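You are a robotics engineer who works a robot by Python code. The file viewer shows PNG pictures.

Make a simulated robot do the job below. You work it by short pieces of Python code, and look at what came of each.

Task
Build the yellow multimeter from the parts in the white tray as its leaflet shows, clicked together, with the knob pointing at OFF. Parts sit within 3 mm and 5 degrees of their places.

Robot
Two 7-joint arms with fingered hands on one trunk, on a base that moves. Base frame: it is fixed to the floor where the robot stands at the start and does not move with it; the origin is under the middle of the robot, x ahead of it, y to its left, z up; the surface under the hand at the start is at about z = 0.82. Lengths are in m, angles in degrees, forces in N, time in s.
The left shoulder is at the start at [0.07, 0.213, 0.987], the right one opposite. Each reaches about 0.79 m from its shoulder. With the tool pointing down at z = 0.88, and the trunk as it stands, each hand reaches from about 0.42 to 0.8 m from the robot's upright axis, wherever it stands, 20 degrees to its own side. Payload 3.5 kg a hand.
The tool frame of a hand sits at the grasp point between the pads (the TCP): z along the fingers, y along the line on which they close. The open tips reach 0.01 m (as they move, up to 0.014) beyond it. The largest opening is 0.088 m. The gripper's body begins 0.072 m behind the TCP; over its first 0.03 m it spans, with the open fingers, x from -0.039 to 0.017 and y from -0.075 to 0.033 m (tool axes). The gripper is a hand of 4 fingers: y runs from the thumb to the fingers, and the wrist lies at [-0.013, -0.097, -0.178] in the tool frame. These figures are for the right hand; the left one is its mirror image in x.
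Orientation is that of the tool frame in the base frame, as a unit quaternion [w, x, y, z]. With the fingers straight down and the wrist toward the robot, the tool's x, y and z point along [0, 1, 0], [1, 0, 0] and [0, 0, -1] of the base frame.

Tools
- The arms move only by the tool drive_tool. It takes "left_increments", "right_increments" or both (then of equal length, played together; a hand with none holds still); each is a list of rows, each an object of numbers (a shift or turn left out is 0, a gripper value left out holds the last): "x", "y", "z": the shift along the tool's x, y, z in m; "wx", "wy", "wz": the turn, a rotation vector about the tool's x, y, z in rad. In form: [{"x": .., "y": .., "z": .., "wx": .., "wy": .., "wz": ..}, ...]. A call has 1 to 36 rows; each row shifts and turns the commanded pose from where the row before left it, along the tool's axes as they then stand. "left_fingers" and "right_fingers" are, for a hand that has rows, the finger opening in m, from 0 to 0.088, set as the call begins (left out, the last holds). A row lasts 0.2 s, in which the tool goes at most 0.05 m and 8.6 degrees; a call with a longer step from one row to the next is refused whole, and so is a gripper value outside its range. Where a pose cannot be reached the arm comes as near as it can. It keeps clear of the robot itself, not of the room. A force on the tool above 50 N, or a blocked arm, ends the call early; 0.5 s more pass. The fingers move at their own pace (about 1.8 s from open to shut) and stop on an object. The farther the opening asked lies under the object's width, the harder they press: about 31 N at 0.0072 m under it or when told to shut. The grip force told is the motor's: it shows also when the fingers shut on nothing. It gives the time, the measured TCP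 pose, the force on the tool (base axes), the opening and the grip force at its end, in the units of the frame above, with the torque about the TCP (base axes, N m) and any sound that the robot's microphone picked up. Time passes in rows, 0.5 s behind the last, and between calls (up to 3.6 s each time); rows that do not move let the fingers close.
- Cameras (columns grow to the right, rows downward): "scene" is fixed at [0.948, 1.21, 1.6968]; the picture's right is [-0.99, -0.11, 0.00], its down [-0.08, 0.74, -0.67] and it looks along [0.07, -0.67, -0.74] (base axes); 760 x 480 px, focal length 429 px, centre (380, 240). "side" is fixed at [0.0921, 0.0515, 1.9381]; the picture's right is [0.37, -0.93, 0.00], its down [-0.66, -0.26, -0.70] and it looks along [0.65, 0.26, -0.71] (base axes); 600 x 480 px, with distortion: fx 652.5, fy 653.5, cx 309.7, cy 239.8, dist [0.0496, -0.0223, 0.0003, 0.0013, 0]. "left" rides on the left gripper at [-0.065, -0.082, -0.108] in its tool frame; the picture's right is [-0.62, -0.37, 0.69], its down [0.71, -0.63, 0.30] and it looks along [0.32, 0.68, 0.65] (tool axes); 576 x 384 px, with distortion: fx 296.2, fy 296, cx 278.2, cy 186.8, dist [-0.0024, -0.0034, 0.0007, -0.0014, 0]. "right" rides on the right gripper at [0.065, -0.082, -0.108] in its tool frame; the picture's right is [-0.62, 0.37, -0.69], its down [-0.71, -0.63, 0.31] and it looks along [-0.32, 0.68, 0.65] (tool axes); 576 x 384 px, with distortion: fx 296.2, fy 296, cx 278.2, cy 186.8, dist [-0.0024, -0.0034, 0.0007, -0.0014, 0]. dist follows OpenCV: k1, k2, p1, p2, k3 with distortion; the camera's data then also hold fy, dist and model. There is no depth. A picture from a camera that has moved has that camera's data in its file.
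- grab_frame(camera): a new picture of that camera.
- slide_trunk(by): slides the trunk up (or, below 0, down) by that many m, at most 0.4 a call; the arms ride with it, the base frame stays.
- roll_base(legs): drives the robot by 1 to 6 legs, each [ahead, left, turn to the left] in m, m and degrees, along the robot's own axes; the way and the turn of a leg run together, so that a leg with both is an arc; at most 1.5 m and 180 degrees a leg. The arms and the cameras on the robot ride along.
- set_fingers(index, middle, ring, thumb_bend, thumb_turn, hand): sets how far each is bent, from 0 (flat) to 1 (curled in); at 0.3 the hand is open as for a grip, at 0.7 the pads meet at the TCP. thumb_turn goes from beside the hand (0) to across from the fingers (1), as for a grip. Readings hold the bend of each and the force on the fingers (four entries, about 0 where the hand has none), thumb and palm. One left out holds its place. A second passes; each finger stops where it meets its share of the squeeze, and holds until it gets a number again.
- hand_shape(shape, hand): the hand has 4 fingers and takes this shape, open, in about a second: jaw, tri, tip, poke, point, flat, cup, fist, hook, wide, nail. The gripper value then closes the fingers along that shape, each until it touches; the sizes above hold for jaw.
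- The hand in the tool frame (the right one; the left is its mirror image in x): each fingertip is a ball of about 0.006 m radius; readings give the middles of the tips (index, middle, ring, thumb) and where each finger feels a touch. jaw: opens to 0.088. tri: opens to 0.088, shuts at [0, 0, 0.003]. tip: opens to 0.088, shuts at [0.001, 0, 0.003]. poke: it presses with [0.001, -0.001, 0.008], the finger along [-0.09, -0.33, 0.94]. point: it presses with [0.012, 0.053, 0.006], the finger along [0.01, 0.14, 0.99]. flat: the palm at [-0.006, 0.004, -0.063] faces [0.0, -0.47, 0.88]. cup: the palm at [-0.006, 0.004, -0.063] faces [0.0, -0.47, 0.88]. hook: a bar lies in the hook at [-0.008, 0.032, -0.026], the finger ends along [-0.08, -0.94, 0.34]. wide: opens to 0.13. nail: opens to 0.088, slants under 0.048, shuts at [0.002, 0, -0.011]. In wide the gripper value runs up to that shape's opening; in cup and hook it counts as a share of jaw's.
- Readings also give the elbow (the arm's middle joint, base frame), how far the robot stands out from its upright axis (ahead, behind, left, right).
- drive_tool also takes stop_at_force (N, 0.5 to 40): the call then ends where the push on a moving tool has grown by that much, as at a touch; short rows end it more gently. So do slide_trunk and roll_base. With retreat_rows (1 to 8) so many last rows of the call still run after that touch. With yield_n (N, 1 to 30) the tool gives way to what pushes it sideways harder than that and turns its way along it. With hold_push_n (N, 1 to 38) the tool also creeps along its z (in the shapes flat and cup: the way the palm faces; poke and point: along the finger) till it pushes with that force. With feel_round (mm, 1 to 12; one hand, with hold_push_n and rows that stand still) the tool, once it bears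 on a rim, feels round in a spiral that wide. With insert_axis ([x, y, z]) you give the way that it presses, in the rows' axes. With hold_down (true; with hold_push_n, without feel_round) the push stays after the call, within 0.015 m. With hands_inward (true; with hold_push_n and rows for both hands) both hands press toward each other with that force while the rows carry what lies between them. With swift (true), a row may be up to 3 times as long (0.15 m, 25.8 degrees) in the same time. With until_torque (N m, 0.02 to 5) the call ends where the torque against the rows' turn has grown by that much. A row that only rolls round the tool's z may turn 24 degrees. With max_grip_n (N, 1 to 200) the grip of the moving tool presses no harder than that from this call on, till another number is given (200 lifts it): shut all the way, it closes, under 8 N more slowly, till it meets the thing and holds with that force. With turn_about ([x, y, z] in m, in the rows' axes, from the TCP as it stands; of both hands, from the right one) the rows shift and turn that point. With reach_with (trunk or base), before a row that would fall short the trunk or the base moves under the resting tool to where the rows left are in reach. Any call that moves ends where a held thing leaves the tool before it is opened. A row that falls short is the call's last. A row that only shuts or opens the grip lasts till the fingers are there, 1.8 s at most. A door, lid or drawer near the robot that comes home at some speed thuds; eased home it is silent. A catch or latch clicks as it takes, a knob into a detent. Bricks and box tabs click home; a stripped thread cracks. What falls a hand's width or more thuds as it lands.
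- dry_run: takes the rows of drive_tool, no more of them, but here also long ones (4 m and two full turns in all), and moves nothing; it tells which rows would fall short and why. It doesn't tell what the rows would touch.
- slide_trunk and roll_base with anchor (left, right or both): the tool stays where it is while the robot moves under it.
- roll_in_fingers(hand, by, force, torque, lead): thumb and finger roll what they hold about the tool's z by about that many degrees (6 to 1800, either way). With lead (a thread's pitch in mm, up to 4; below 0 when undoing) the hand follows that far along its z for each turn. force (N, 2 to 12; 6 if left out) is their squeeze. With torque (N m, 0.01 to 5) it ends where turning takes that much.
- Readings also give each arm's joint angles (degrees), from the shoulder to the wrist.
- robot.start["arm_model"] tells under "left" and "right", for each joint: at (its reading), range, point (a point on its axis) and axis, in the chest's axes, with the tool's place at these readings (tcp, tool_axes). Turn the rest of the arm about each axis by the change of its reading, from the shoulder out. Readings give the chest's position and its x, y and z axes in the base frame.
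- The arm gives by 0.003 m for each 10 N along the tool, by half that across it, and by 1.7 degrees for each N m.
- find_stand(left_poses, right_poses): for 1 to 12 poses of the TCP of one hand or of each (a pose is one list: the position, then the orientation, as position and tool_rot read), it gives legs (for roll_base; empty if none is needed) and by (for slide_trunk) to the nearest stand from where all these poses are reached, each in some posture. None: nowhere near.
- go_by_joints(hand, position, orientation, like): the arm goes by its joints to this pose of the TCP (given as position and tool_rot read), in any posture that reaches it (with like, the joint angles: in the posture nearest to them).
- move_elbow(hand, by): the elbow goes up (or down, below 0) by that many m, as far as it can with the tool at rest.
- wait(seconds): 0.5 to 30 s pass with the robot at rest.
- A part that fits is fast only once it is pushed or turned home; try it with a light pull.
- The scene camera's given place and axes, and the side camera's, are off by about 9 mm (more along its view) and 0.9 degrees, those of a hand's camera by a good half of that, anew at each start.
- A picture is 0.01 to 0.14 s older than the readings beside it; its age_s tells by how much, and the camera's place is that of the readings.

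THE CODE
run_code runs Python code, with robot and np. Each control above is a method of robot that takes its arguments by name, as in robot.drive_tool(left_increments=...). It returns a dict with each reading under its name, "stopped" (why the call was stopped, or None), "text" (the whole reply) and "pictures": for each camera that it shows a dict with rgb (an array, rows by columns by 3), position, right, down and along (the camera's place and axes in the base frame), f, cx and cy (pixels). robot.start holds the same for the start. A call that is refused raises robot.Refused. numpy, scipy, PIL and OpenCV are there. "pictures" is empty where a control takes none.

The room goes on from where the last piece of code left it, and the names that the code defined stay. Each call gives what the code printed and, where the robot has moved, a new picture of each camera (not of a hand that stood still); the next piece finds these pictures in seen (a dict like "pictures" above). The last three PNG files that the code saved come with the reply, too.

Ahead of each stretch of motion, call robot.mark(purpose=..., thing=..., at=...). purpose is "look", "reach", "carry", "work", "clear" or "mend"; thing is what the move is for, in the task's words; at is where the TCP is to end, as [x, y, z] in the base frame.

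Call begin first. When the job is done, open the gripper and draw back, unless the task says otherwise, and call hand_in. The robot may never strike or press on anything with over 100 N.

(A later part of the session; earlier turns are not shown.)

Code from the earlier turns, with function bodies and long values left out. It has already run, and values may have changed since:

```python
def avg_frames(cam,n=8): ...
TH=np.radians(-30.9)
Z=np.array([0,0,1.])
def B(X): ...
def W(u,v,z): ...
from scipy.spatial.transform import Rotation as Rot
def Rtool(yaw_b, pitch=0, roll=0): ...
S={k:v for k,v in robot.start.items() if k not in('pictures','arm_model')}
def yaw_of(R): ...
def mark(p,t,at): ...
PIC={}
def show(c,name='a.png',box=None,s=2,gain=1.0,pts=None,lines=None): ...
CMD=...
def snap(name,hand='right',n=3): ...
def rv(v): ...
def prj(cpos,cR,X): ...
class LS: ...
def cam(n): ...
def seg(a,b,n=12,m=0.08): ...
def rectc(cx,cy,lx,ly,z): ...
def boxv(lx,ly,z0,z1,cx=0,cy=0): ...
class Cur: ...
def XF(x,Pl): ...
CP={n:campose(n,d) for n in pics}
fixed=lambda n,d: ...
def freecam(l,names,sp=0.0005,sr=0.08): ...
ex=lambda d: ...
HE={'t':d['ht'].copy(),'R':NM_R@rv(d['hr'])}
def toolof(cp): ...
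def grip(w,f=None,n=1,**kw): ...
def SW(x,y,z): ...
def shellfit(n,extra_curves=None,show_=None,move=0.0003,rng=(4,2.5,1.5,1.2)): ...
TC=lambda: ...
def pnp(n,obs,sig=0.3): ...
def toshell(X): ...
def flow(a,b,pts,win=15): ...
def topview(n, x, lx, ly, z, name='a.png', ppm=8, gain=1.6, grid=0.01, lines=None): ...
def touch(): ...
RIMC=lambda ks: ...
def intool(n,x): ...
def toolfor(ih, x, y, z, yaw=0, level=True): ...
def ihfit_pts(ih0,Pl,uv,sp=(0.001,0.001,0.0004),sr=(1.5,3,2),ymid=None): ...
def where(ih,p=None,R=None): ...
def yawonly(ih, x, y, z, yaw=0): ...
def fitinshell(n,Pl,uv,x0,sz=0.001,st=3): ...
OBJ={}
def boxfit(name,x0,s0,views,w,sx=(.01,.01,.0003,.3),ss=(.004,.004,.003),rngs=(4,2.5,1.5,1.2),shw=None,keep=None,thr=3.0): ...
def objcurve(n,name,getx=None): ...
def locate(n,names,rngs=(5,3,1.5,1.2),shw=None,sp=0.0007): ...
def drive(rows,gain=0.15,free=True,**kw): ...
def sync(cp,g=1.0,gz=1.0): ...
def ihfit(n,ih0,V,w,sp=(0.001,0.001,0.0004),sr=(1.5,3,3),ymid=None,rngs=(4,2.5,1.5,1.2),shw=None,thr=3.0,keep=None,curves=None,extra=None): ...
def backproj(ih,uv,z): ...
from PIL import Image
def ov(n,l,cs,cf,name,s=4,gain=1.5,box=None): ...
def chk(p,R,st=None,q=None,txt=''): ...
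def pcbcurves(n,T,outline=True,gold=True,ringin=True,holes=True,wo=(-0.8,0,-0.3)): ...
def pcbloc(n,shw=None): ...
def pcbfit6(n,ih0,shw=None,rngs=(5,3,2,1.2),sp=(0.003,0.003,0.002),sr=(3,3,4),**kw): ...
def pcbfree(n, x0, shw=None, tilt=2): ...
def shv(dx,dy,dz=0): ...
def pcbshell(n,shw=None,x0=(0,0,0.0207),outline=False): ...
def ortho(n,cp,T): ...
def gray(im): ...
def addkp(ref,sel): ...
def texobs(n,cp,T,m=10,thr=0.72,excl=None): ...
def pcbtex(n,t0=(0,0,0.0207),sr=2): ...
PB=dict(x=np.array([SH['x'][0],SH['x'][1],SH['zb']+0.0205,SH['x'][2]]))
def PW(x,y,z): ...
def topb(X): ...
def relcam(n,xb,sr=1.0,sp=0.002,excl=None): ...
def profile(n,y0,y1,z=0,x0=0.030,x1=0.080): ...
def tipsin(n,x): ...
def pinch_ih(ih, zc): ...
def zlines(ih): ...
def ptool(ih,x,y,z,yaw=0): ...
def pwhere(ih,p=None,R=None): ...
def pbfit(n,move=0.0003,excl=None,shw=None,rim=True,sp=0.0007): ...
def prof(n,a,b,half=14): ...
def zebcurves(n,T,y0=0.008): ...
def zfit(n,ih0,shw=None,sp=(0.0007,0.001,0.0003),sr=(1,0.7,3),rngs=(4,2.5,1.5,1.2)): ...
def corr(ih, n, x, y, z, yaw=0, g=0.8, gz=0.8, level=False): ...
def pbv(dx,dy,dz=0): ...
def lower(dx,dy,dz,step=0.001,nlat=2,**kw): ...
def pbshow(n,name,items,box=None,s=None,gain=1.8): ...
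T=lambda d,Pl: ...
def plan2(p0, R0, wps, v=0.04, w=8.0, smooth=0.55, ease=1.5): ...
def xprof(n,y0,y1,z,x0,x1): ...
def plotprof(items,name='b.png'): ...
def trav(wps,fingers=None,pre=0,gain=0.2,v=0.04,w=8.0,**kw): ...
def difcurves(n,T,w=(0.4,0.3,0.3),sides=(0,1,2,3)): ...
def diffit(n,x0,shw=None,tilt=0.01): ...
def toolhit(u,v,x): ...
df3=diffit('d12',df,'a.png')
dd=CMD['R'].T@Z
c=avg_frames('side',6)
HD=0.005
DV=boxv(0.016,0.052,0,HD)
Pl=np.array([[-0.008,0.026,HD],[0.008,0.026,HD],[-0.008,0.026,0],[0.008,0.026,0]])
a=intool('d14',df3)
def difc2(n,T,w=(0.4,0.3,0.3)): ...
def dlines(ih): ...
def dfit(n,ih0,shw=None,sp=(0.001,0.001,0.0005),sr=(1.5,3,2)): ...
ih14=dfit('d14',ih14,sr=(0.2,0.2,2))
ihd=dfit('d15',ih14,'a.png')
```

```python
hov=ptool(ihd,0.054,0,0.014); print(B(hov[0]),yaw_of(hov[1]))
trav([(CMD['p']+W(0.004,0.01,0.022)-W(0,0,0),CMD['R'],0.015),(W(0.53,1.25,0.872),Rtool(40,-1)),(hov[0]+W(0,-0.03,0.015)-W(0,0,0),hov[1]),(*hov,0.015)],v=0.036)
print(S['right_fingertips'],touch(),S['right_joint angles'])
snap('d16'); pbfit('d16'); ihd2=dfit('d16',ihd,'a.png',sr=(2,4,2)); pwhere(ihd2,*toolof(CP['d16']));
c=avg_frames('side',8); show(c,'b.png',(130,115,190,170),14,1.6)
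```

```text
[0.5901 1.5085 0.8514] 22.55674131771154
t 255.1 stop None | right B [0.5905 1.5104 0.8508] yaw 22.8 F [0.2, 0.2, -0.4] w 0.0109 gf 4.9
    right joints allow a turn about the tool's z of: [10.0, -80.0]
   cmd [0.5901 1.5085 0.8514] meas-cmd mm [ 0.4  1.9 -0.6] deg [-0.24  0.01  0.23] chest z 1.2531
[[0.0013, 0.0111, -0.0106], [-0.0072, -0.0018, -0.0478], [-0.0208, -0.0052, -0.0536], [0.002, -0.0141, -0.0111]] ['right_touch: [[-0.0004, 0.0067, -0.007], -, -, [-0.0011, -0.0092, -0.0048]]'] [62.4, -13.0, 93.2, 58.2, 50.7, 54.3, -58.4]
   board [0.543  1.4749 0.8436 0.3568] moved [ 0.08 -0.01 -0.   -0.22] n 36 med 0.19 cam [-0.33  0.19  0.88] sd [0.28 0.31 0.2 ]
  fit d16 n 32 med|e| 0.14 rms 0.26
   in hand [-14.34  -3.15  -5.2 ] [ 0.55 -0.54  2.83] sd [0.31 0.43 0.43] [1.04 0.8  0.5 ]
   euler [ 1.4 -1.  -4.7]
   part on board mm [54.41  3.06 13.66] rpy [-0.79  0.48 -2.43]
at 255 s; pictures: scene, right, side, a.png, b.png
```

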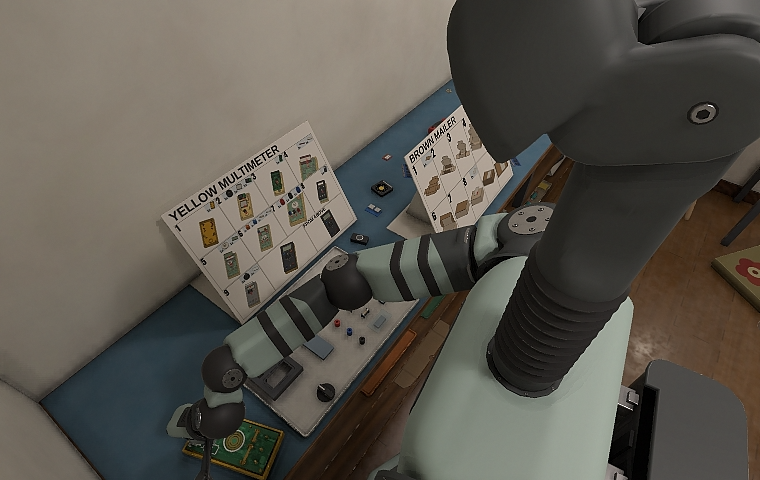

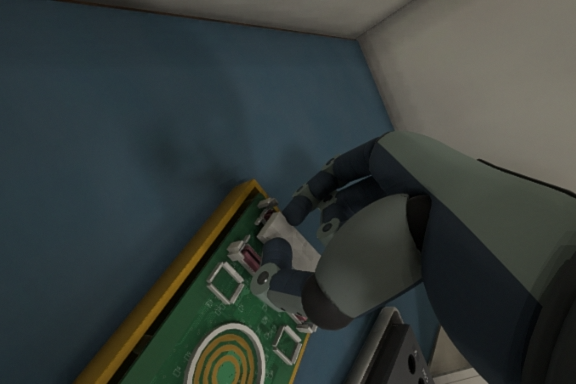

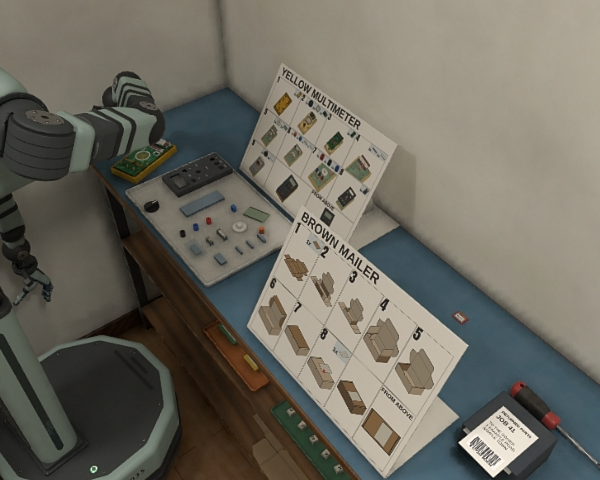

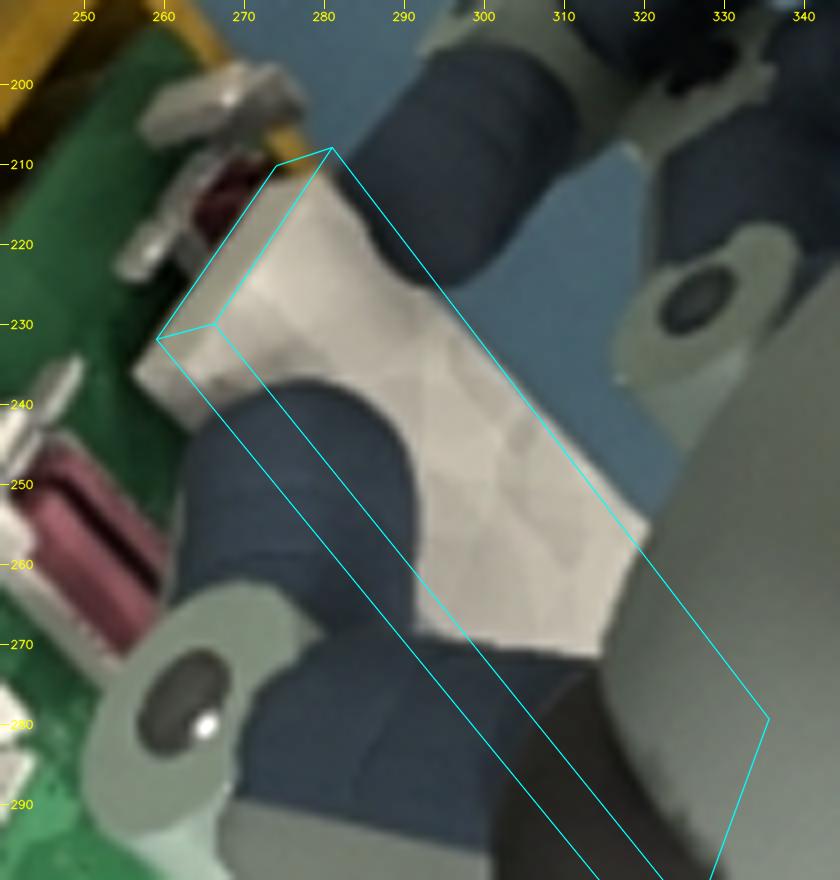

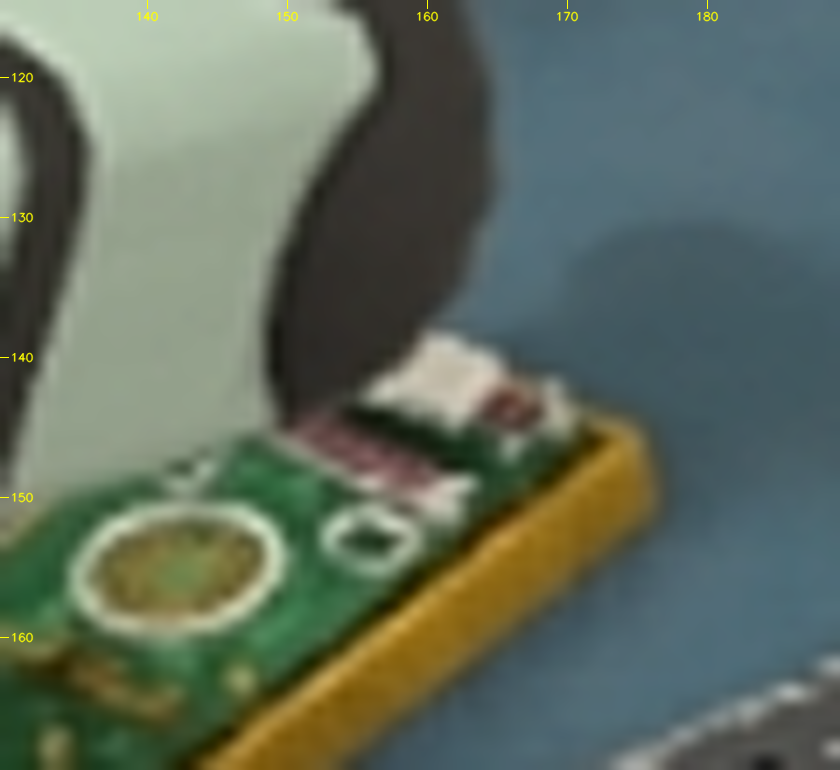

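```python
ih0=ihfit_pts((ihd[0]+[0,0,0.002],ihd[1]),Pl,[(263.3,234.7),(279.5,211.3),(256.2,236.2),(272,213.2)],sp=(0.003,0.003,0.002),sr=(6,3,4))
def difc2(n,T,w=(0.4,0.3,0.3)):
    r=rectc(0,0,0.016,0.052,HD); b=rectc(0,0,0.016,0.052,0)
    return [Cur(n,lambda d:T(d,seg(r[1],r[2],40,0.02)),w),Cur(n,lambda d:T(d,seg(b[2],b[3],12,0.08)),w),Cur(n,lambda d:T(d,seg(b[3],b[3]-[0,0.005,0],5,0.1)),w),
            Cur(n,lambda d:T(d,seg(r[2],r[3],12,0.08)),w,thr=1.2)]
def dfit(n,ih0,shw=None,sp=(0.001,0.001,0.001),sr=(3,3,3),ymid=None):
    ih=ihfit(n,ih0,None,None,sp=sp,sr=sr,curves=difc2,rngs=(3,2,1.5,1.2),extra=(lambda d,T:[(T(d,[[0,0.017,0.003]])[0,1]-ymid)/0.0004]) if ymid is not None else None)
    print('   euler',Rot.from_matrix(np.array([[0,1,0],[1,0,0],[0,0,-1.]]).T@ih[1]).as_euler('xyz',degrees=True).round(1),'pinch pt',((ih[0]+ih[1]@[0,0.017,0.003])*1e3).round(1))
    if shw: show(PIC[n],shw,(240,190,345,300),8,1.8,lines=dlines(ih))
    return ih
ihd2=dfit('d16',ih0,'a.png',ymid=-0.0012); pwhere(ihd2,*toolof(CP['d16']));
```

```text
in hand [-14.27  -5.02  -4.37] [-2.21  0.75  1.75] sd [0.72 1.25 1.29] [1.03 1.49 0.69] res [ 0.1  0.1 -0.3  0.1  0.  -0.1  0.2 -0.1]
  fit d16 n 31 med|e| 0.11 rms 0.20
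   in hand [-15.22  -4.48  -2.58] [ 2.43 -0.5   1.66] sd [0.35 0.57 0.62] [1.16 0.8  0.59]
   euler [ 2.2 -1.3 -5.3] pinch pt [ 1.6 -3.  -6.2]
   part on board mm [53.04  2.03 11.11] rpy [-0.07  0.15 -3.02]
at 255 s; pictures: a.png
```

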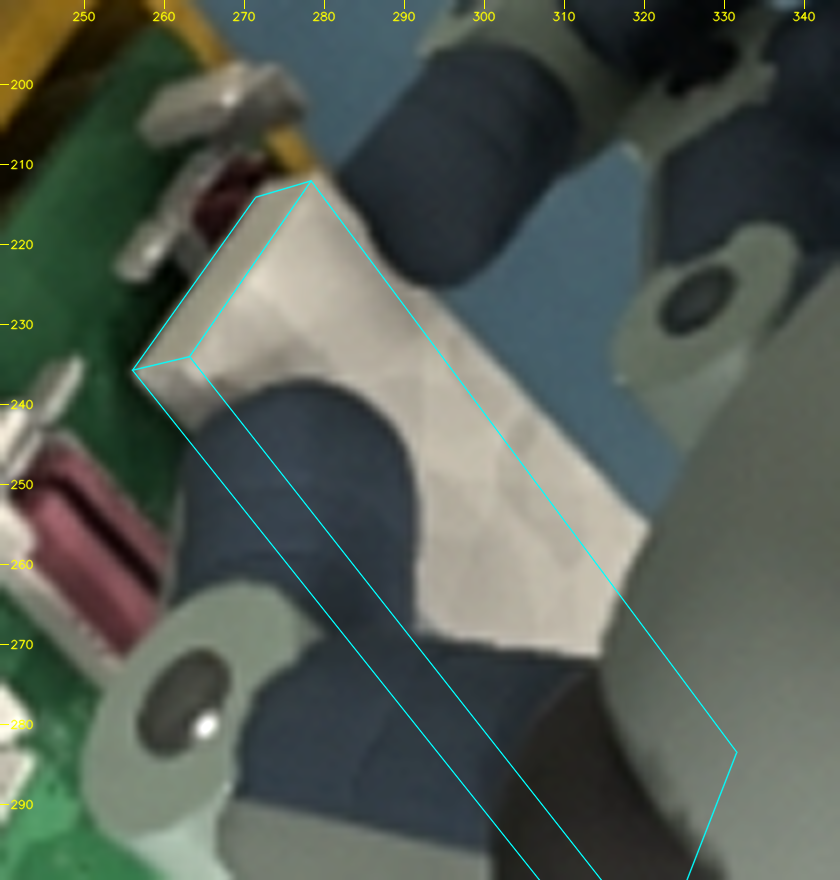

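```python
def lineres(P0,P1,uv):
    a,b=prj(HE['t'],HE['R'],np.array([P0,P1])); t=(b-a)/np.linalg.norm(b-a); return (np.array(uv)-a)@[t[1],-t[0]]
l=LS(); l.add('t',ihd[0]+[0,0,0.002],[0.003,0.003,0.002]); l.add('r',[0,0,0],np.radians([10,6,5]))
T=lambda d,P: np.asarray(P)@(rv(d['r'])@ihd[1]).T+d['t']
def f(d):
    e=((prj(HE['t'],HE['R'],T(d,Pl))-[(263.3,234.7),(279.5,211.3),(256.2,236.2),(272,213.2)])/0.4).ravel()
    A=T(d,[[0.008,0.026,HD],[0.008,-0.005,HD]])
    return np.r_[e,lineres(A[0],A[1],[(296,228.3),(308,241.7),(320,255)])/0.3,(T(d,[[0,0.017,0.003]])[0,1]+0.0012)/0.0005]
d=l.solve(f); print(f(d).round(1),np.degrees(l.sd['r'])); ih0=(d['t'].copy(),rv(d['r'])@ihd[1])
ihd2=dfit('d16',ih0,'a.png',ymid=-0.0012); pwhere(ihd2,*toolof(CP['d16']));
```

```text
[-0.5  0.1 -1.6 -1.2  2.4  0.3  2.3 -0.8  1.9  0.6 -0.5 -0.4] [1.2149 1.033  0.7796]
  fit d16 n 35 med|e| 0.11 rms 0.15
   in hand [-15.56  -0.91  -3.36] [-6.16  3.15 -2.63] sd [0.27 0.46 0.47] [1.31 0.81 0.61]
   euler [  0.1 -13.    0.6] pinch pt [ 1.4 -1.8 -6.3]
   part on board mm [56.64  1.86 11.79] rpy [ -1.96 -11.26   3.31]
at 255 s; pictures: a.png
```

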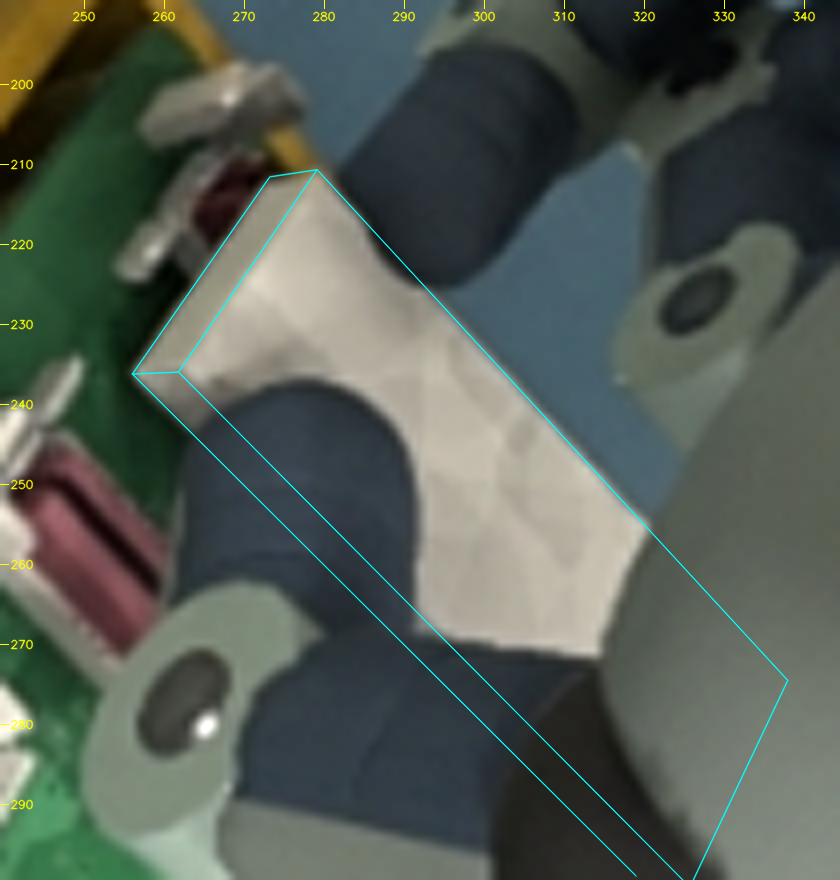

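```python
import inspect
snap('d17')
show(PIC['d17'],'a.png',s=2.4,gain=1.6)
print(ihd2, PB, OBJ)
```

```text
(array([-0.0156, -0.0009, -0.0034]), array([[ 0.0098,  0.9999, -0.0048],
       [ 0.9744, -0.0106, -0.2244],
       [-0.2245, -0.0025, -0.9745]])) {'x': array([0.543 , 1.4749, 0.8436, 0.3568])} {'bat': {'x': array([0.6698, 1.0403, 0.8248, 0.01  ]), 's': array([0.025 , 0.0438, 0.0158]), 'w': (-0.5, -0.2, -0.3)}, 'risW': {'x': array([0.5121, 1.0398, 0.8248, 0.0024]), 's': array([0.0161, 0.0315, 0.0071]), 'w': (-1, 0, 0)}, 'risN': {'x': array([0.6269, 1.0383, 0.8246, 0.0083]), 's': array([0.0088, 0.0297, 0.0055]), 'w': (-1, 0, 0)}, 'z1': {'x': array([0.5635, 1.0378, 0.8314, 0.0079]), 's': array([0.005, 0.051, 0.006]), 'w': (1, -1, 0)}, 'z2': {'x': array([0.5924, 1.0383, 0.8316, 0.0069]), 's': array([0.0052, 0.051 , 0.0059]), 'w': (1, -1, 0)}, 'lcd': {'x': array([0.6625, 1.1162, 0.8247, 0.4017]), 's': array([0.0337, 0.0604, 0.0021]), 'w': (-0.7, 0.2, -0.5)}, 'dif': {'x': array([0.4977, 1.012 , 0.8249, 1.4582]), 's': array([0.016 , 0.052 , 0.0049]), 'w': (0.4, 0.3, 0.3)}}
at 255 s; pictures: a.png
```

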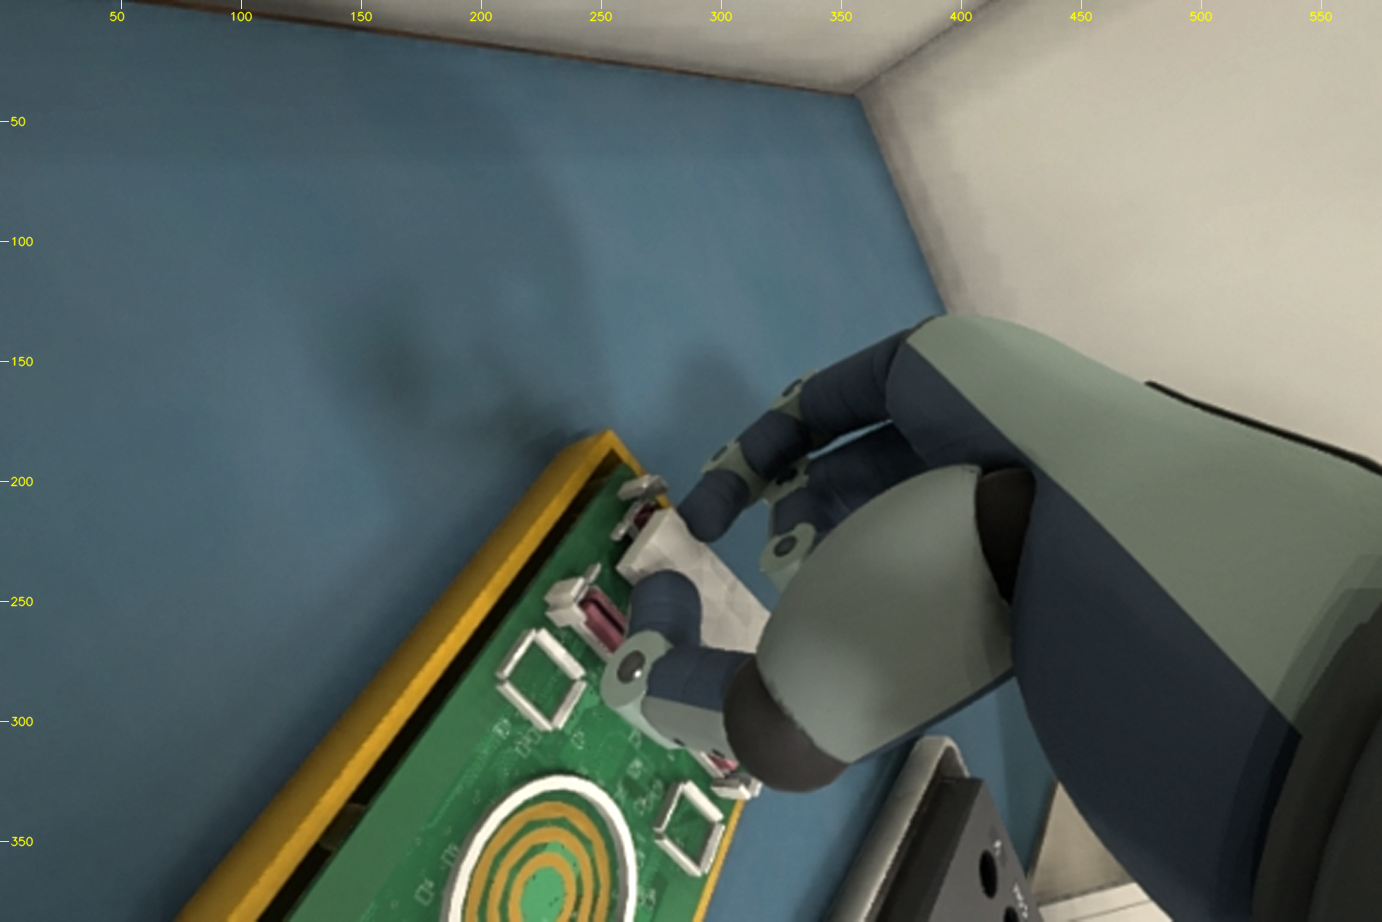

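```python
pbfit('d17')
ihd3=dfit('d17',ihd2,shw='a.png')
pwhere(ihd3,*toolof(CP['d17']))
tipsin('d17',PB['x'])
print(np.array(S['right_fingertips'])*1e3, S.get('right_opening'))
print([k for k in S.keys()])
```

```text
   board [0.5431 1.4748 0.8436 0.356 ] moved [ 0.07 -0.01 -0.   -0.04] n 36 med 0.20 cam [-0.27  0.17  0.92] sd [0.28 0.31 0.2 ]
  fit d17 n 35 med|e| 0.05 rms 0.10
   in hand [-15.25  -0.93  -3.38] [-1.58  1.07 -0.6 ] sd [0.38 0.64 0.64] [1.33 0.8  0.64]
   euler [  1.2 -14.6   0.9] pinch pt [ 1.7 -2.  -6.6]
   part on board mm [56.6   2.2  11.84] rpy [ -0.87 -12.85   3.72]
   tips in part: index [68.1 19.5 18.1] thumb [43.  19.2 19.3] ['right_touch: [[-0.0004, 0.0067, -0.007], -, -, [-0.0011, -0.0092, -0.0048]]']
[[  1.3  11.1 -10.6]
 [ -7.2  -1.8 -47.8]
 [-20.8  -5.2 -53.6]
 [  2.  -14.1 -11.1]] None
['stopped', 'text', 'clock', 'left_position', 'left_tool_rot', 'left_contact_force', 'left_wrist_torque', 'left_grip_width', 'left_gripper_force', 'left_shape', 'left_bend', 'left_finger forces', 'left_fingertips', 'left_joint angles', 'left_elbow', 'right_position', 'right_tool_rot', 'right_contact_force', 'right_wrist_torque', 'right_grip_width', 'right_gripper_force', 'right_shape', 'right_bend', 'right_finger forces', 'right_fingertips', 'right_joint angles', 'right_elbow', 'trunk travel left (down, up)', 'robot x, y, heading', 'stands out', 'chest position', 'chest axes', "right joints allow a turn about the tool's z of", 'left_mean force', 'right_mean force', 'right_touch', 'stopped in row 6 (right hand)', 'heard', 'stopped in row 9 (right hand)', 'stopped in row 8 (right hand)', 'stopped in row 4 (right hand)', 'stopped in row 3 (right hand)', 'stopped in row 5 (right hand)', 'stopped in row 13 (right hand)', 'right hand out of reach, approached as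 far as the arm can', 'stopped in row 7 (right hand)', 'stopped in row 12 (right hand)']
at 255 s; pictures: a.png
```

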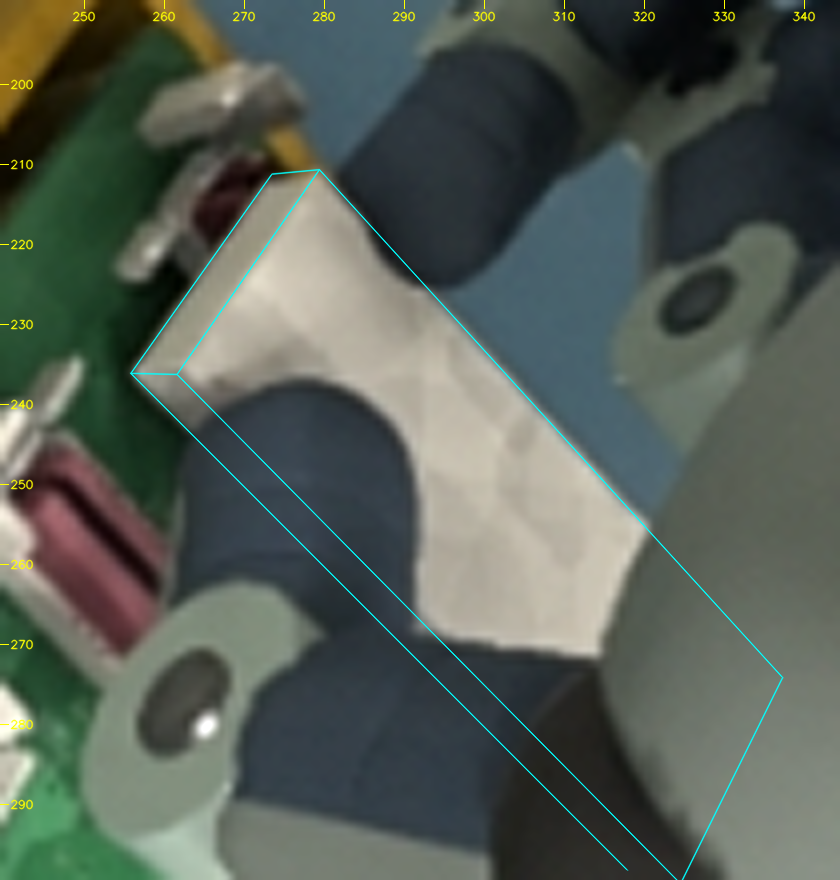

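```python
def Qb(): return rv([0,0,TH+PB['x'][3]])
def pose_for(ih,Rpart_b,ploc,target):
    # tool pose that puts the part's local point ploc at board point target with part rotation Rpart_b (board axes)
    R=Qb()@Rpart_b@ih[1].T
    return PW(*target)-R@(ih[0]+ih[1]@np.asarray(ploc)),R
def corners(ih,n,P):
    p,R=toolof(CP[n]) if isinstance(n,str) else n
    o=np.array([topb(p+R@(ih[0]+ih[1]@np.asarray(q))) for q in P]); print((o*1e3).round(2)); return o
DC=[[-0.008,-0.026,0],[0.008,-0.026,0],[-0.008,0.026,0],[0.008,0.026,0]]
corners(ihd3,'d17',DC)
Rp=Rot.from_euler('x',7,degrees=True).as_matrix()@Rot.from_euler('y',-12.8,degrees=True).as_matrix()
pt,Rt=pose_for(ihd3,Rp,DC[0],(0.0462,-0.0257,0.0047))
corners(ihd3,(pt,Rt),DC)
p,R=toolof(CP['d17']); e=p-CMD['p']; print(B(e)*1e3, np.degrees(Rot.from_matrix(R@CMD['R'].T).as_rotvec()))
pc=pt-e*0.8; Rc=Rt@R.T@CMD['R']
print(B(pc-CMD['p'])*1e3)
print((np.array([topb(pt+Rt@np.array(t)) for t in S['right_fingertips']])*1e3).round(1))
mark('carry','diffuser',pc)
trav([(pc,Rc)],v=0.01,w=3.0)
snap('d18'); pbfit('d18'); ihd4=dfit('d18',ihd3,shw='a.png'); corners(ihd4,'d18',DC); pwhere(ihd4,*toolof(CP['d18'])); tipsin('d18',PB['x'])
```

```text
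[[ 50.42 -24.25  10.45]
 [ 65.98 -23.24  14.  ]
 [ 47.22  27.64   9.68]
 [ 62.79  28.65  13.24]]
[[ 46.2  -25.7    4.7 ]
 [ 61.8  -26.13   8.22]
 [ 46.2   25.91  11.04]
 [ 61.8   25.48  14.56]]
[0.1596 2.0112 0.2022] [-0.0805  0.0557  0.1026]
[-0.8549 -2.0118 -0.0761]
[[ 66.6  15.4  18.1]
 [ 54.7   3.4  54.6]
 [ 51.2 -10.6  59.2]
 [ 41.4  16.5  19.5]]
t 257.3 stop None | right B [0.5885 1.5064 0.8514] yaw 19.0 F [0.0, -0.6, 0.1] w 0.0109 gf 5.2
    right joints allow a turn about the tool's z of: [20.0, -90.0]
   cmd [0.5893 1.5069 0.8512] meas-cmd mm [-0.8 -0.4  0.2] deg [ 0.13 -0.14 -0.18] chest z 1.2531
   board [0.543  1.4748 0.8436 0.3574] moved [-0.08 -0.1  -0.    0.08] n 35 med 0.25 cam [0.53 0.67 0.17] sd [0.28 0.31 0.22]
  fit d18 n 33 med|e| 0.12 rms 0.16
   in hand [-15.13  -0.47  -3.56] [ 0.05 -0.32 -2.14] sd [0.38 0.64 0.65] [1.38 0.84 0.67]
   euler [  0.9 -14.5   3.1] pinch pt [ 1.7 -2.2 -6.7]
[[ 47.31 -26.99   5.26]
 [ 62.89 -26.93   8.88]
 [ 45.64  24.59  11.63]
 [ 61.22  24.65  15.25]]
   part on board mm [54.26 -1.17 10.26] rpy [  7.22 -13.08   0.21]
   tips in part: index [65.9 16.  17.8] thumb [42.7 15.7 19.7] ['right_touch: [[-0.0002, 0.0072, -0.0058], -, -, [-0.001, -0.0079, -0.0041]]']
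at 257 s; pictures: scene, right, side, a.png
```

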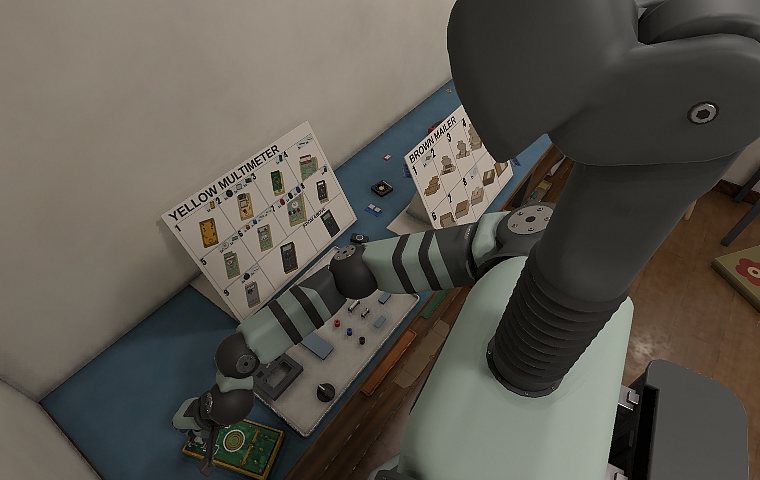

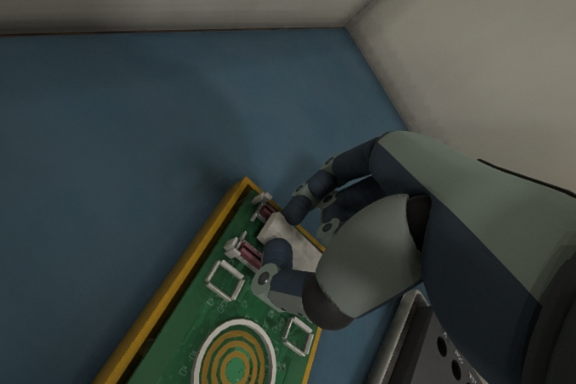

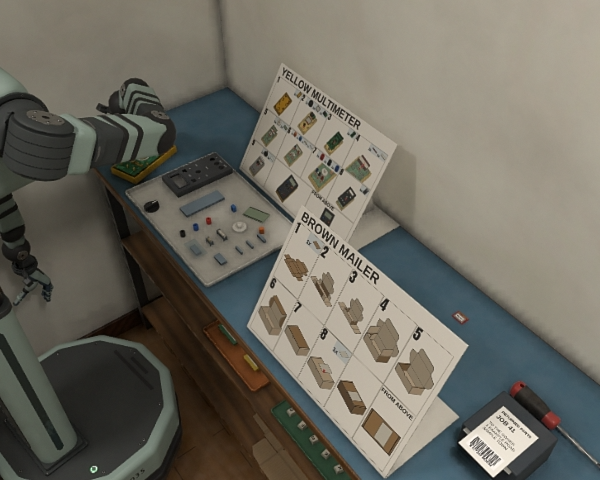

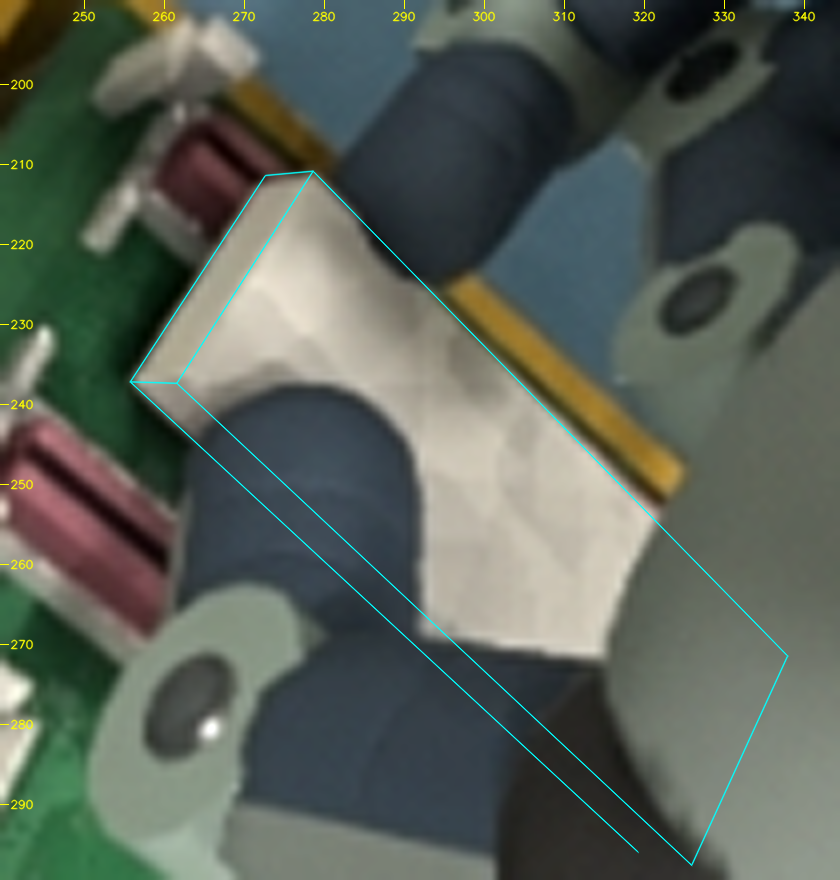

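```python
Rp=Rot.from_euler('z',-0.4,degrees=True).as_matrix()@Rot.from_euler('x',7.2,degrees=True).as_matrix()@Rot.from_euler('y',-13.1,degrees=True).as_matrix()
p,R=toolof(CP['d18']); e=p-CMD['p']; print(B(e)*1e3)
wps=[]
for z in (0.0042,0.0002):
    pt,Rt=pose_for(ihd4,Rp,DC[0],(0.0459,-0.0257,z)); wps.append((pt-e*0.9,Rt@R.T@CMD['R']))
corners(ihd4,(pt,Rt),DC); print((np.array([topb(pt+Rt@np.array(t)) for t in S['right_fingertips']])*1e3).round(1)[[0,3]])
mark('carry','diffuser',wps[-1][0])
trav(wps,v=0.002,w=1.0,stop_at_force=2.0,free=False)
snap('d19'); pbfit('d19'); ihd5=dfit('d19',ihd4,shw='a.png'); corners(ihd5,'d19',DC); pwhere(ihd5,*toolof(CP['d19'])); tipsin('d19',PB['x'])
```

```text
[0.4574 0.5518 0.6498]
[[ 45.9  -25.7    0.2 ]
 [ 61.48 -26.26   3.8 ]
 [ 46.26  25.89   6.72]
 [ 61.84  25.33  10.32]]
[[66.1 16.5 12.8]
 [43.  17.1 14.7]]
t 258.8 stop None | right B [0.5896 1.5075 0.8467] yaw 17.1 F [-0.5, -0.2, 0.8] w 0.0109 gf 5.2
    right joints allow a turn about the tool's z of: [20.0, -90.0]
   cmd [0.589  1.5078 0.8463] meas-cmd mm [ 0.6 -0.3  0.4] deg [-0.2  -0.12  0.16] chest z 1.2531
   board [0.543  1.4747 0.8436 0.3564] moved [ 0.01 -0.04 -0.   -0.05] n 32 med 0.21 cam [0.03 0.33 0.65] sd [0.28 0.31 0.22]
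  fit d19 n 33 med|e| 0.08 rms 0.11
   in hand [-15.2   -0.24  -3.69] [-0.41 -0.54 -0.36] sd [0.38 0.64 0.64] [1.4  0.85 0.67]
   euler [  0.3 -14.9   3.6] pinch pt [ 1.7 -2.1 -6.7]
[[ 46.63 -25.82   1.24]
 [ 62.2  -26.16   4.91]
 [ 46.39  25.86   7.07]
 [ 61.96  25.51  10.75]]
   part on board mm [54.29 -0.15  5.99] rpy [  6.62 -13.27  -1.26]
   tips in part: index [66.3 16.7 13.3] thumb [43.1 17.2 15.3] ['right_touch: [[0.0007, 0.0059, -0.0054], -, -, [-0.0013, -0.0092, -0.0054]]']
at 259 s; pictures: scene, right, side, a.png
```

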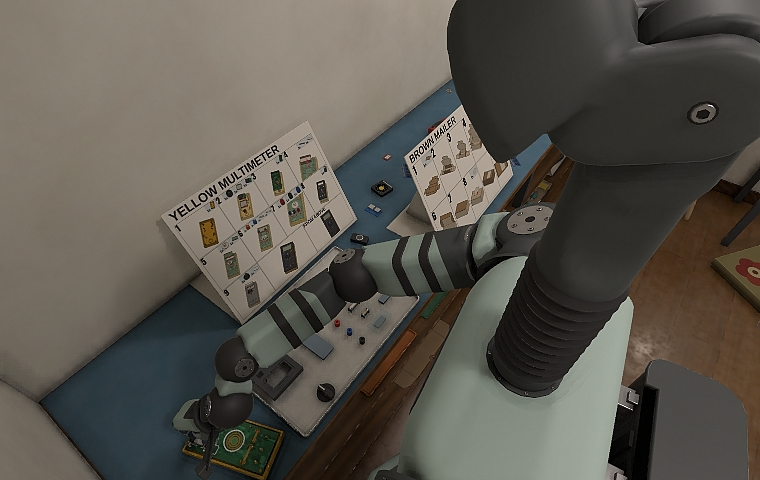

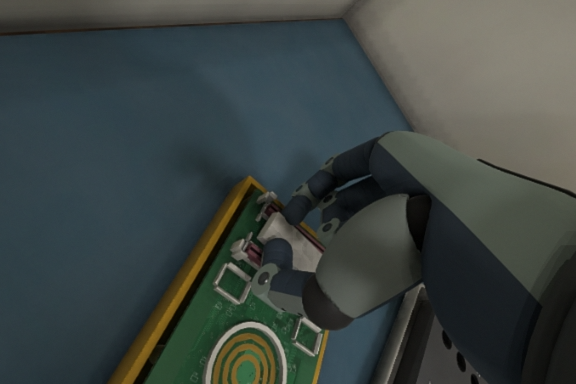

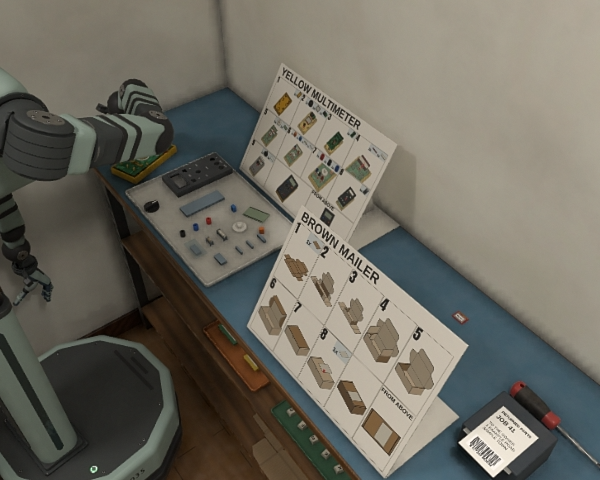

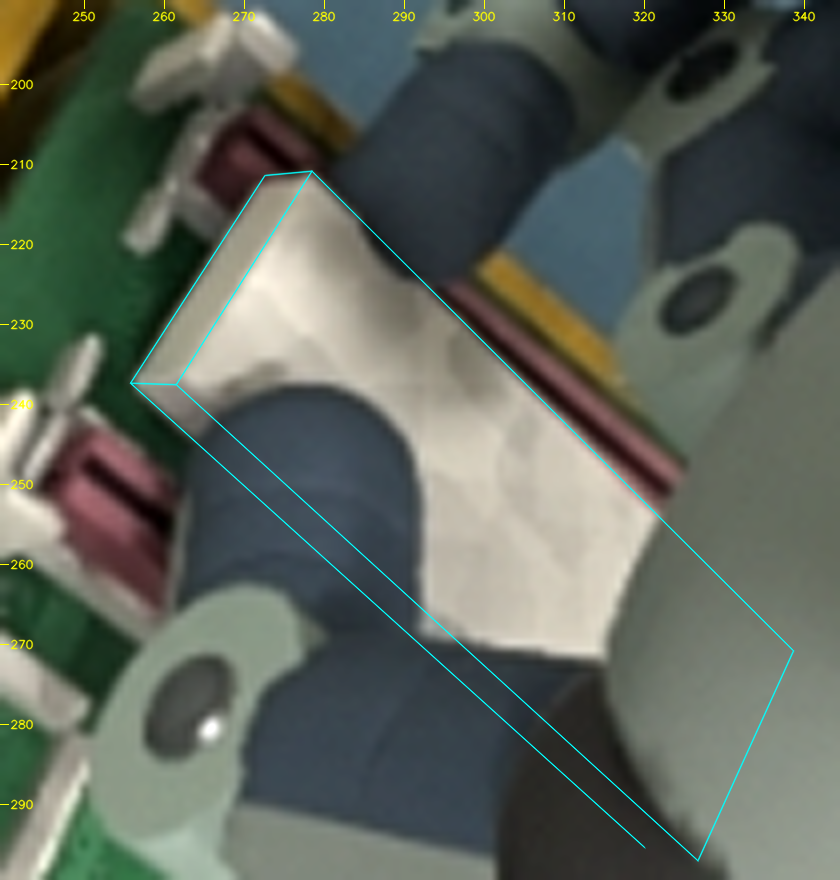

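```python
def pblines(n,name,polys,box,s=None,gain=1.7):
    L=[prj(*cam(n),XF(PB['x'],np.asarray(P))) for P in polys]
    show(PIC[n],name,box,s or min(14,1100/max(box[2]-box[0],box[3]-box[1])),gain,lines=L)
def wire(lx,ly,z0,z1,cx=0,cy=0):
    V=boxv(lx,ly,z0,z1,cx,cy); return [V[[0,1,2,3,0]],V[[4,5,6,7,4]]]+[V[[i,i+4]] for i in range(4)]
ZW=wire(0.005,0.051,0,0.006,0.0408)+wire(0.005,0.051,0,0.006,0.0672)
pblines('d18','a.png',ZW,(225,190,295,280),s=9); pblines('d19','b.png',ZW,(225,190,295,280),s=9)
show(PIC['d18'],'c.png',(225,190,295,280),9,1.7); show(PIC['d19'],'d.png',(225,190,295,280),9,1.7)
im=np.vstack([np.hstack([np.array(Image.open(f)) for f in fs]) for fs in (('a.png','b.png'),('c.png','d.png'))]); Image.fromarray(im).resize((1134,1458)).save('a.png')
import os
for f in 'bcd': os.remove(f+'.png')
```

```text
at 259 s; pictures: a.png
```

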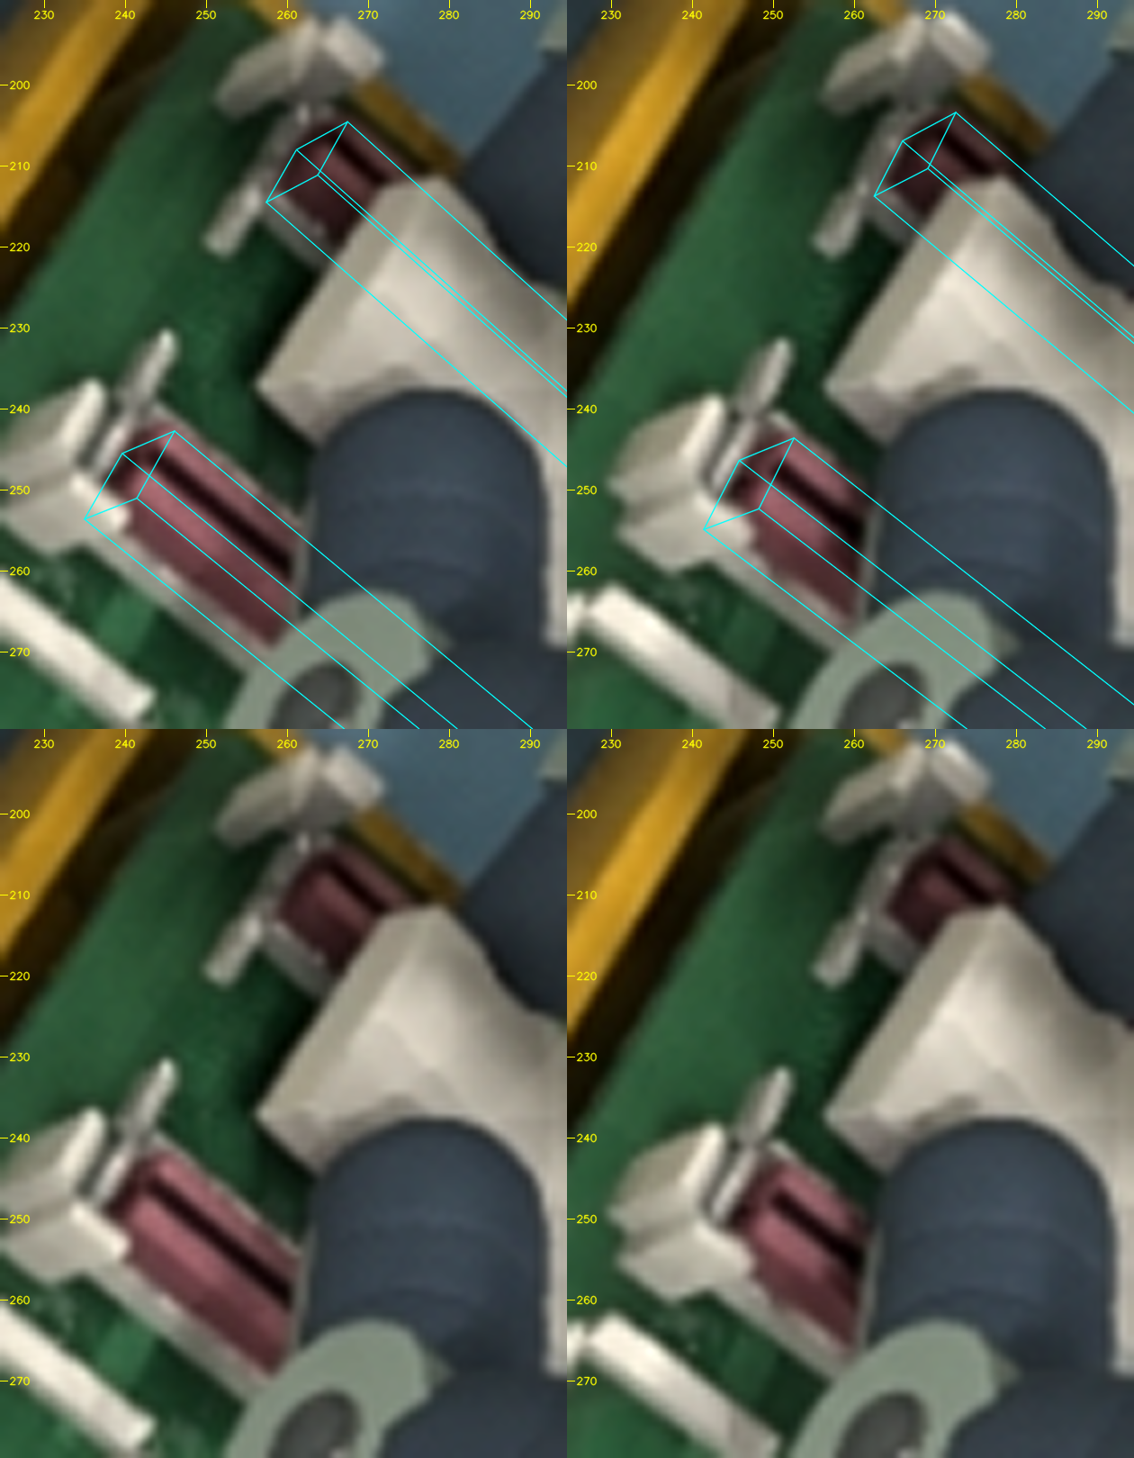

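```python
lower(-0.0006,0,0.0007,step=0.0004,nlat=2,stop_at_force=2.0)
mark('clear','diffuser',CMD['p'])
grip(0.021,n=3)
snap('d20'); pbfit('d20'); tipsin('d20',PB['x'])
pblines('d20','a.png',wire(0.016,0.052,0,0.005,0.054),(225,185,345,320),s=8)
show(PIC['d20'],'b.png',(225,185,345,320),8,1.7)
```

```text
t 259.6 stop None | right B [0.5877 1.5076 0.8463] yaw 17.1 F [0.0, -0.8, 0.1] w 0.0109 gf 5.1
    right joints allow a turn about the tool's z of: [20.0, -100.0]
   cmd [0.5885 1.5076 0.8456] meas-cmd mm [-0.8 -0.   0.7] deg [-0.2  -0.12  0.16] chest z 1.2531
t 261.2 stop None | right B [0.5878 1.5075 0.8463] yaw 17.1 F [-0.1, 0.5, -0.4] w 0.0208 gf 0.1
    right joints allow a turn about the tool's z of: [20.0, -100.0]
   cmd [0.5885 1.5076 0.8456] meas-cmd mm [-0.7 -0.1  0.7] deg [-0.2  -0.12  0.16] chest z 1.2531
   tips [[0.002, 0.017, -0.0098], [-0.0072, -0.0029, -0.0399], [-0.0204, -0.0059, -0.0471], [0.0022, -0.0171, -0.0106]] ff [0.1, 0.0, 0.1, 0.0, 0.0, 0.1]
   board [0.543  1.4747 0.8436 0.3555] moved [-0.03 -0.03 -0.   -0.06] n 26 med 0.22 cam [0.24 0.24 0.33] sd [0.28 0.32 0.26]
   tips in part: index [71.9 15.3 12.2] thumb [37.9 17.3 14.1] []
at 261 s; pictures: scene, right, side, a.png, b.png
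```

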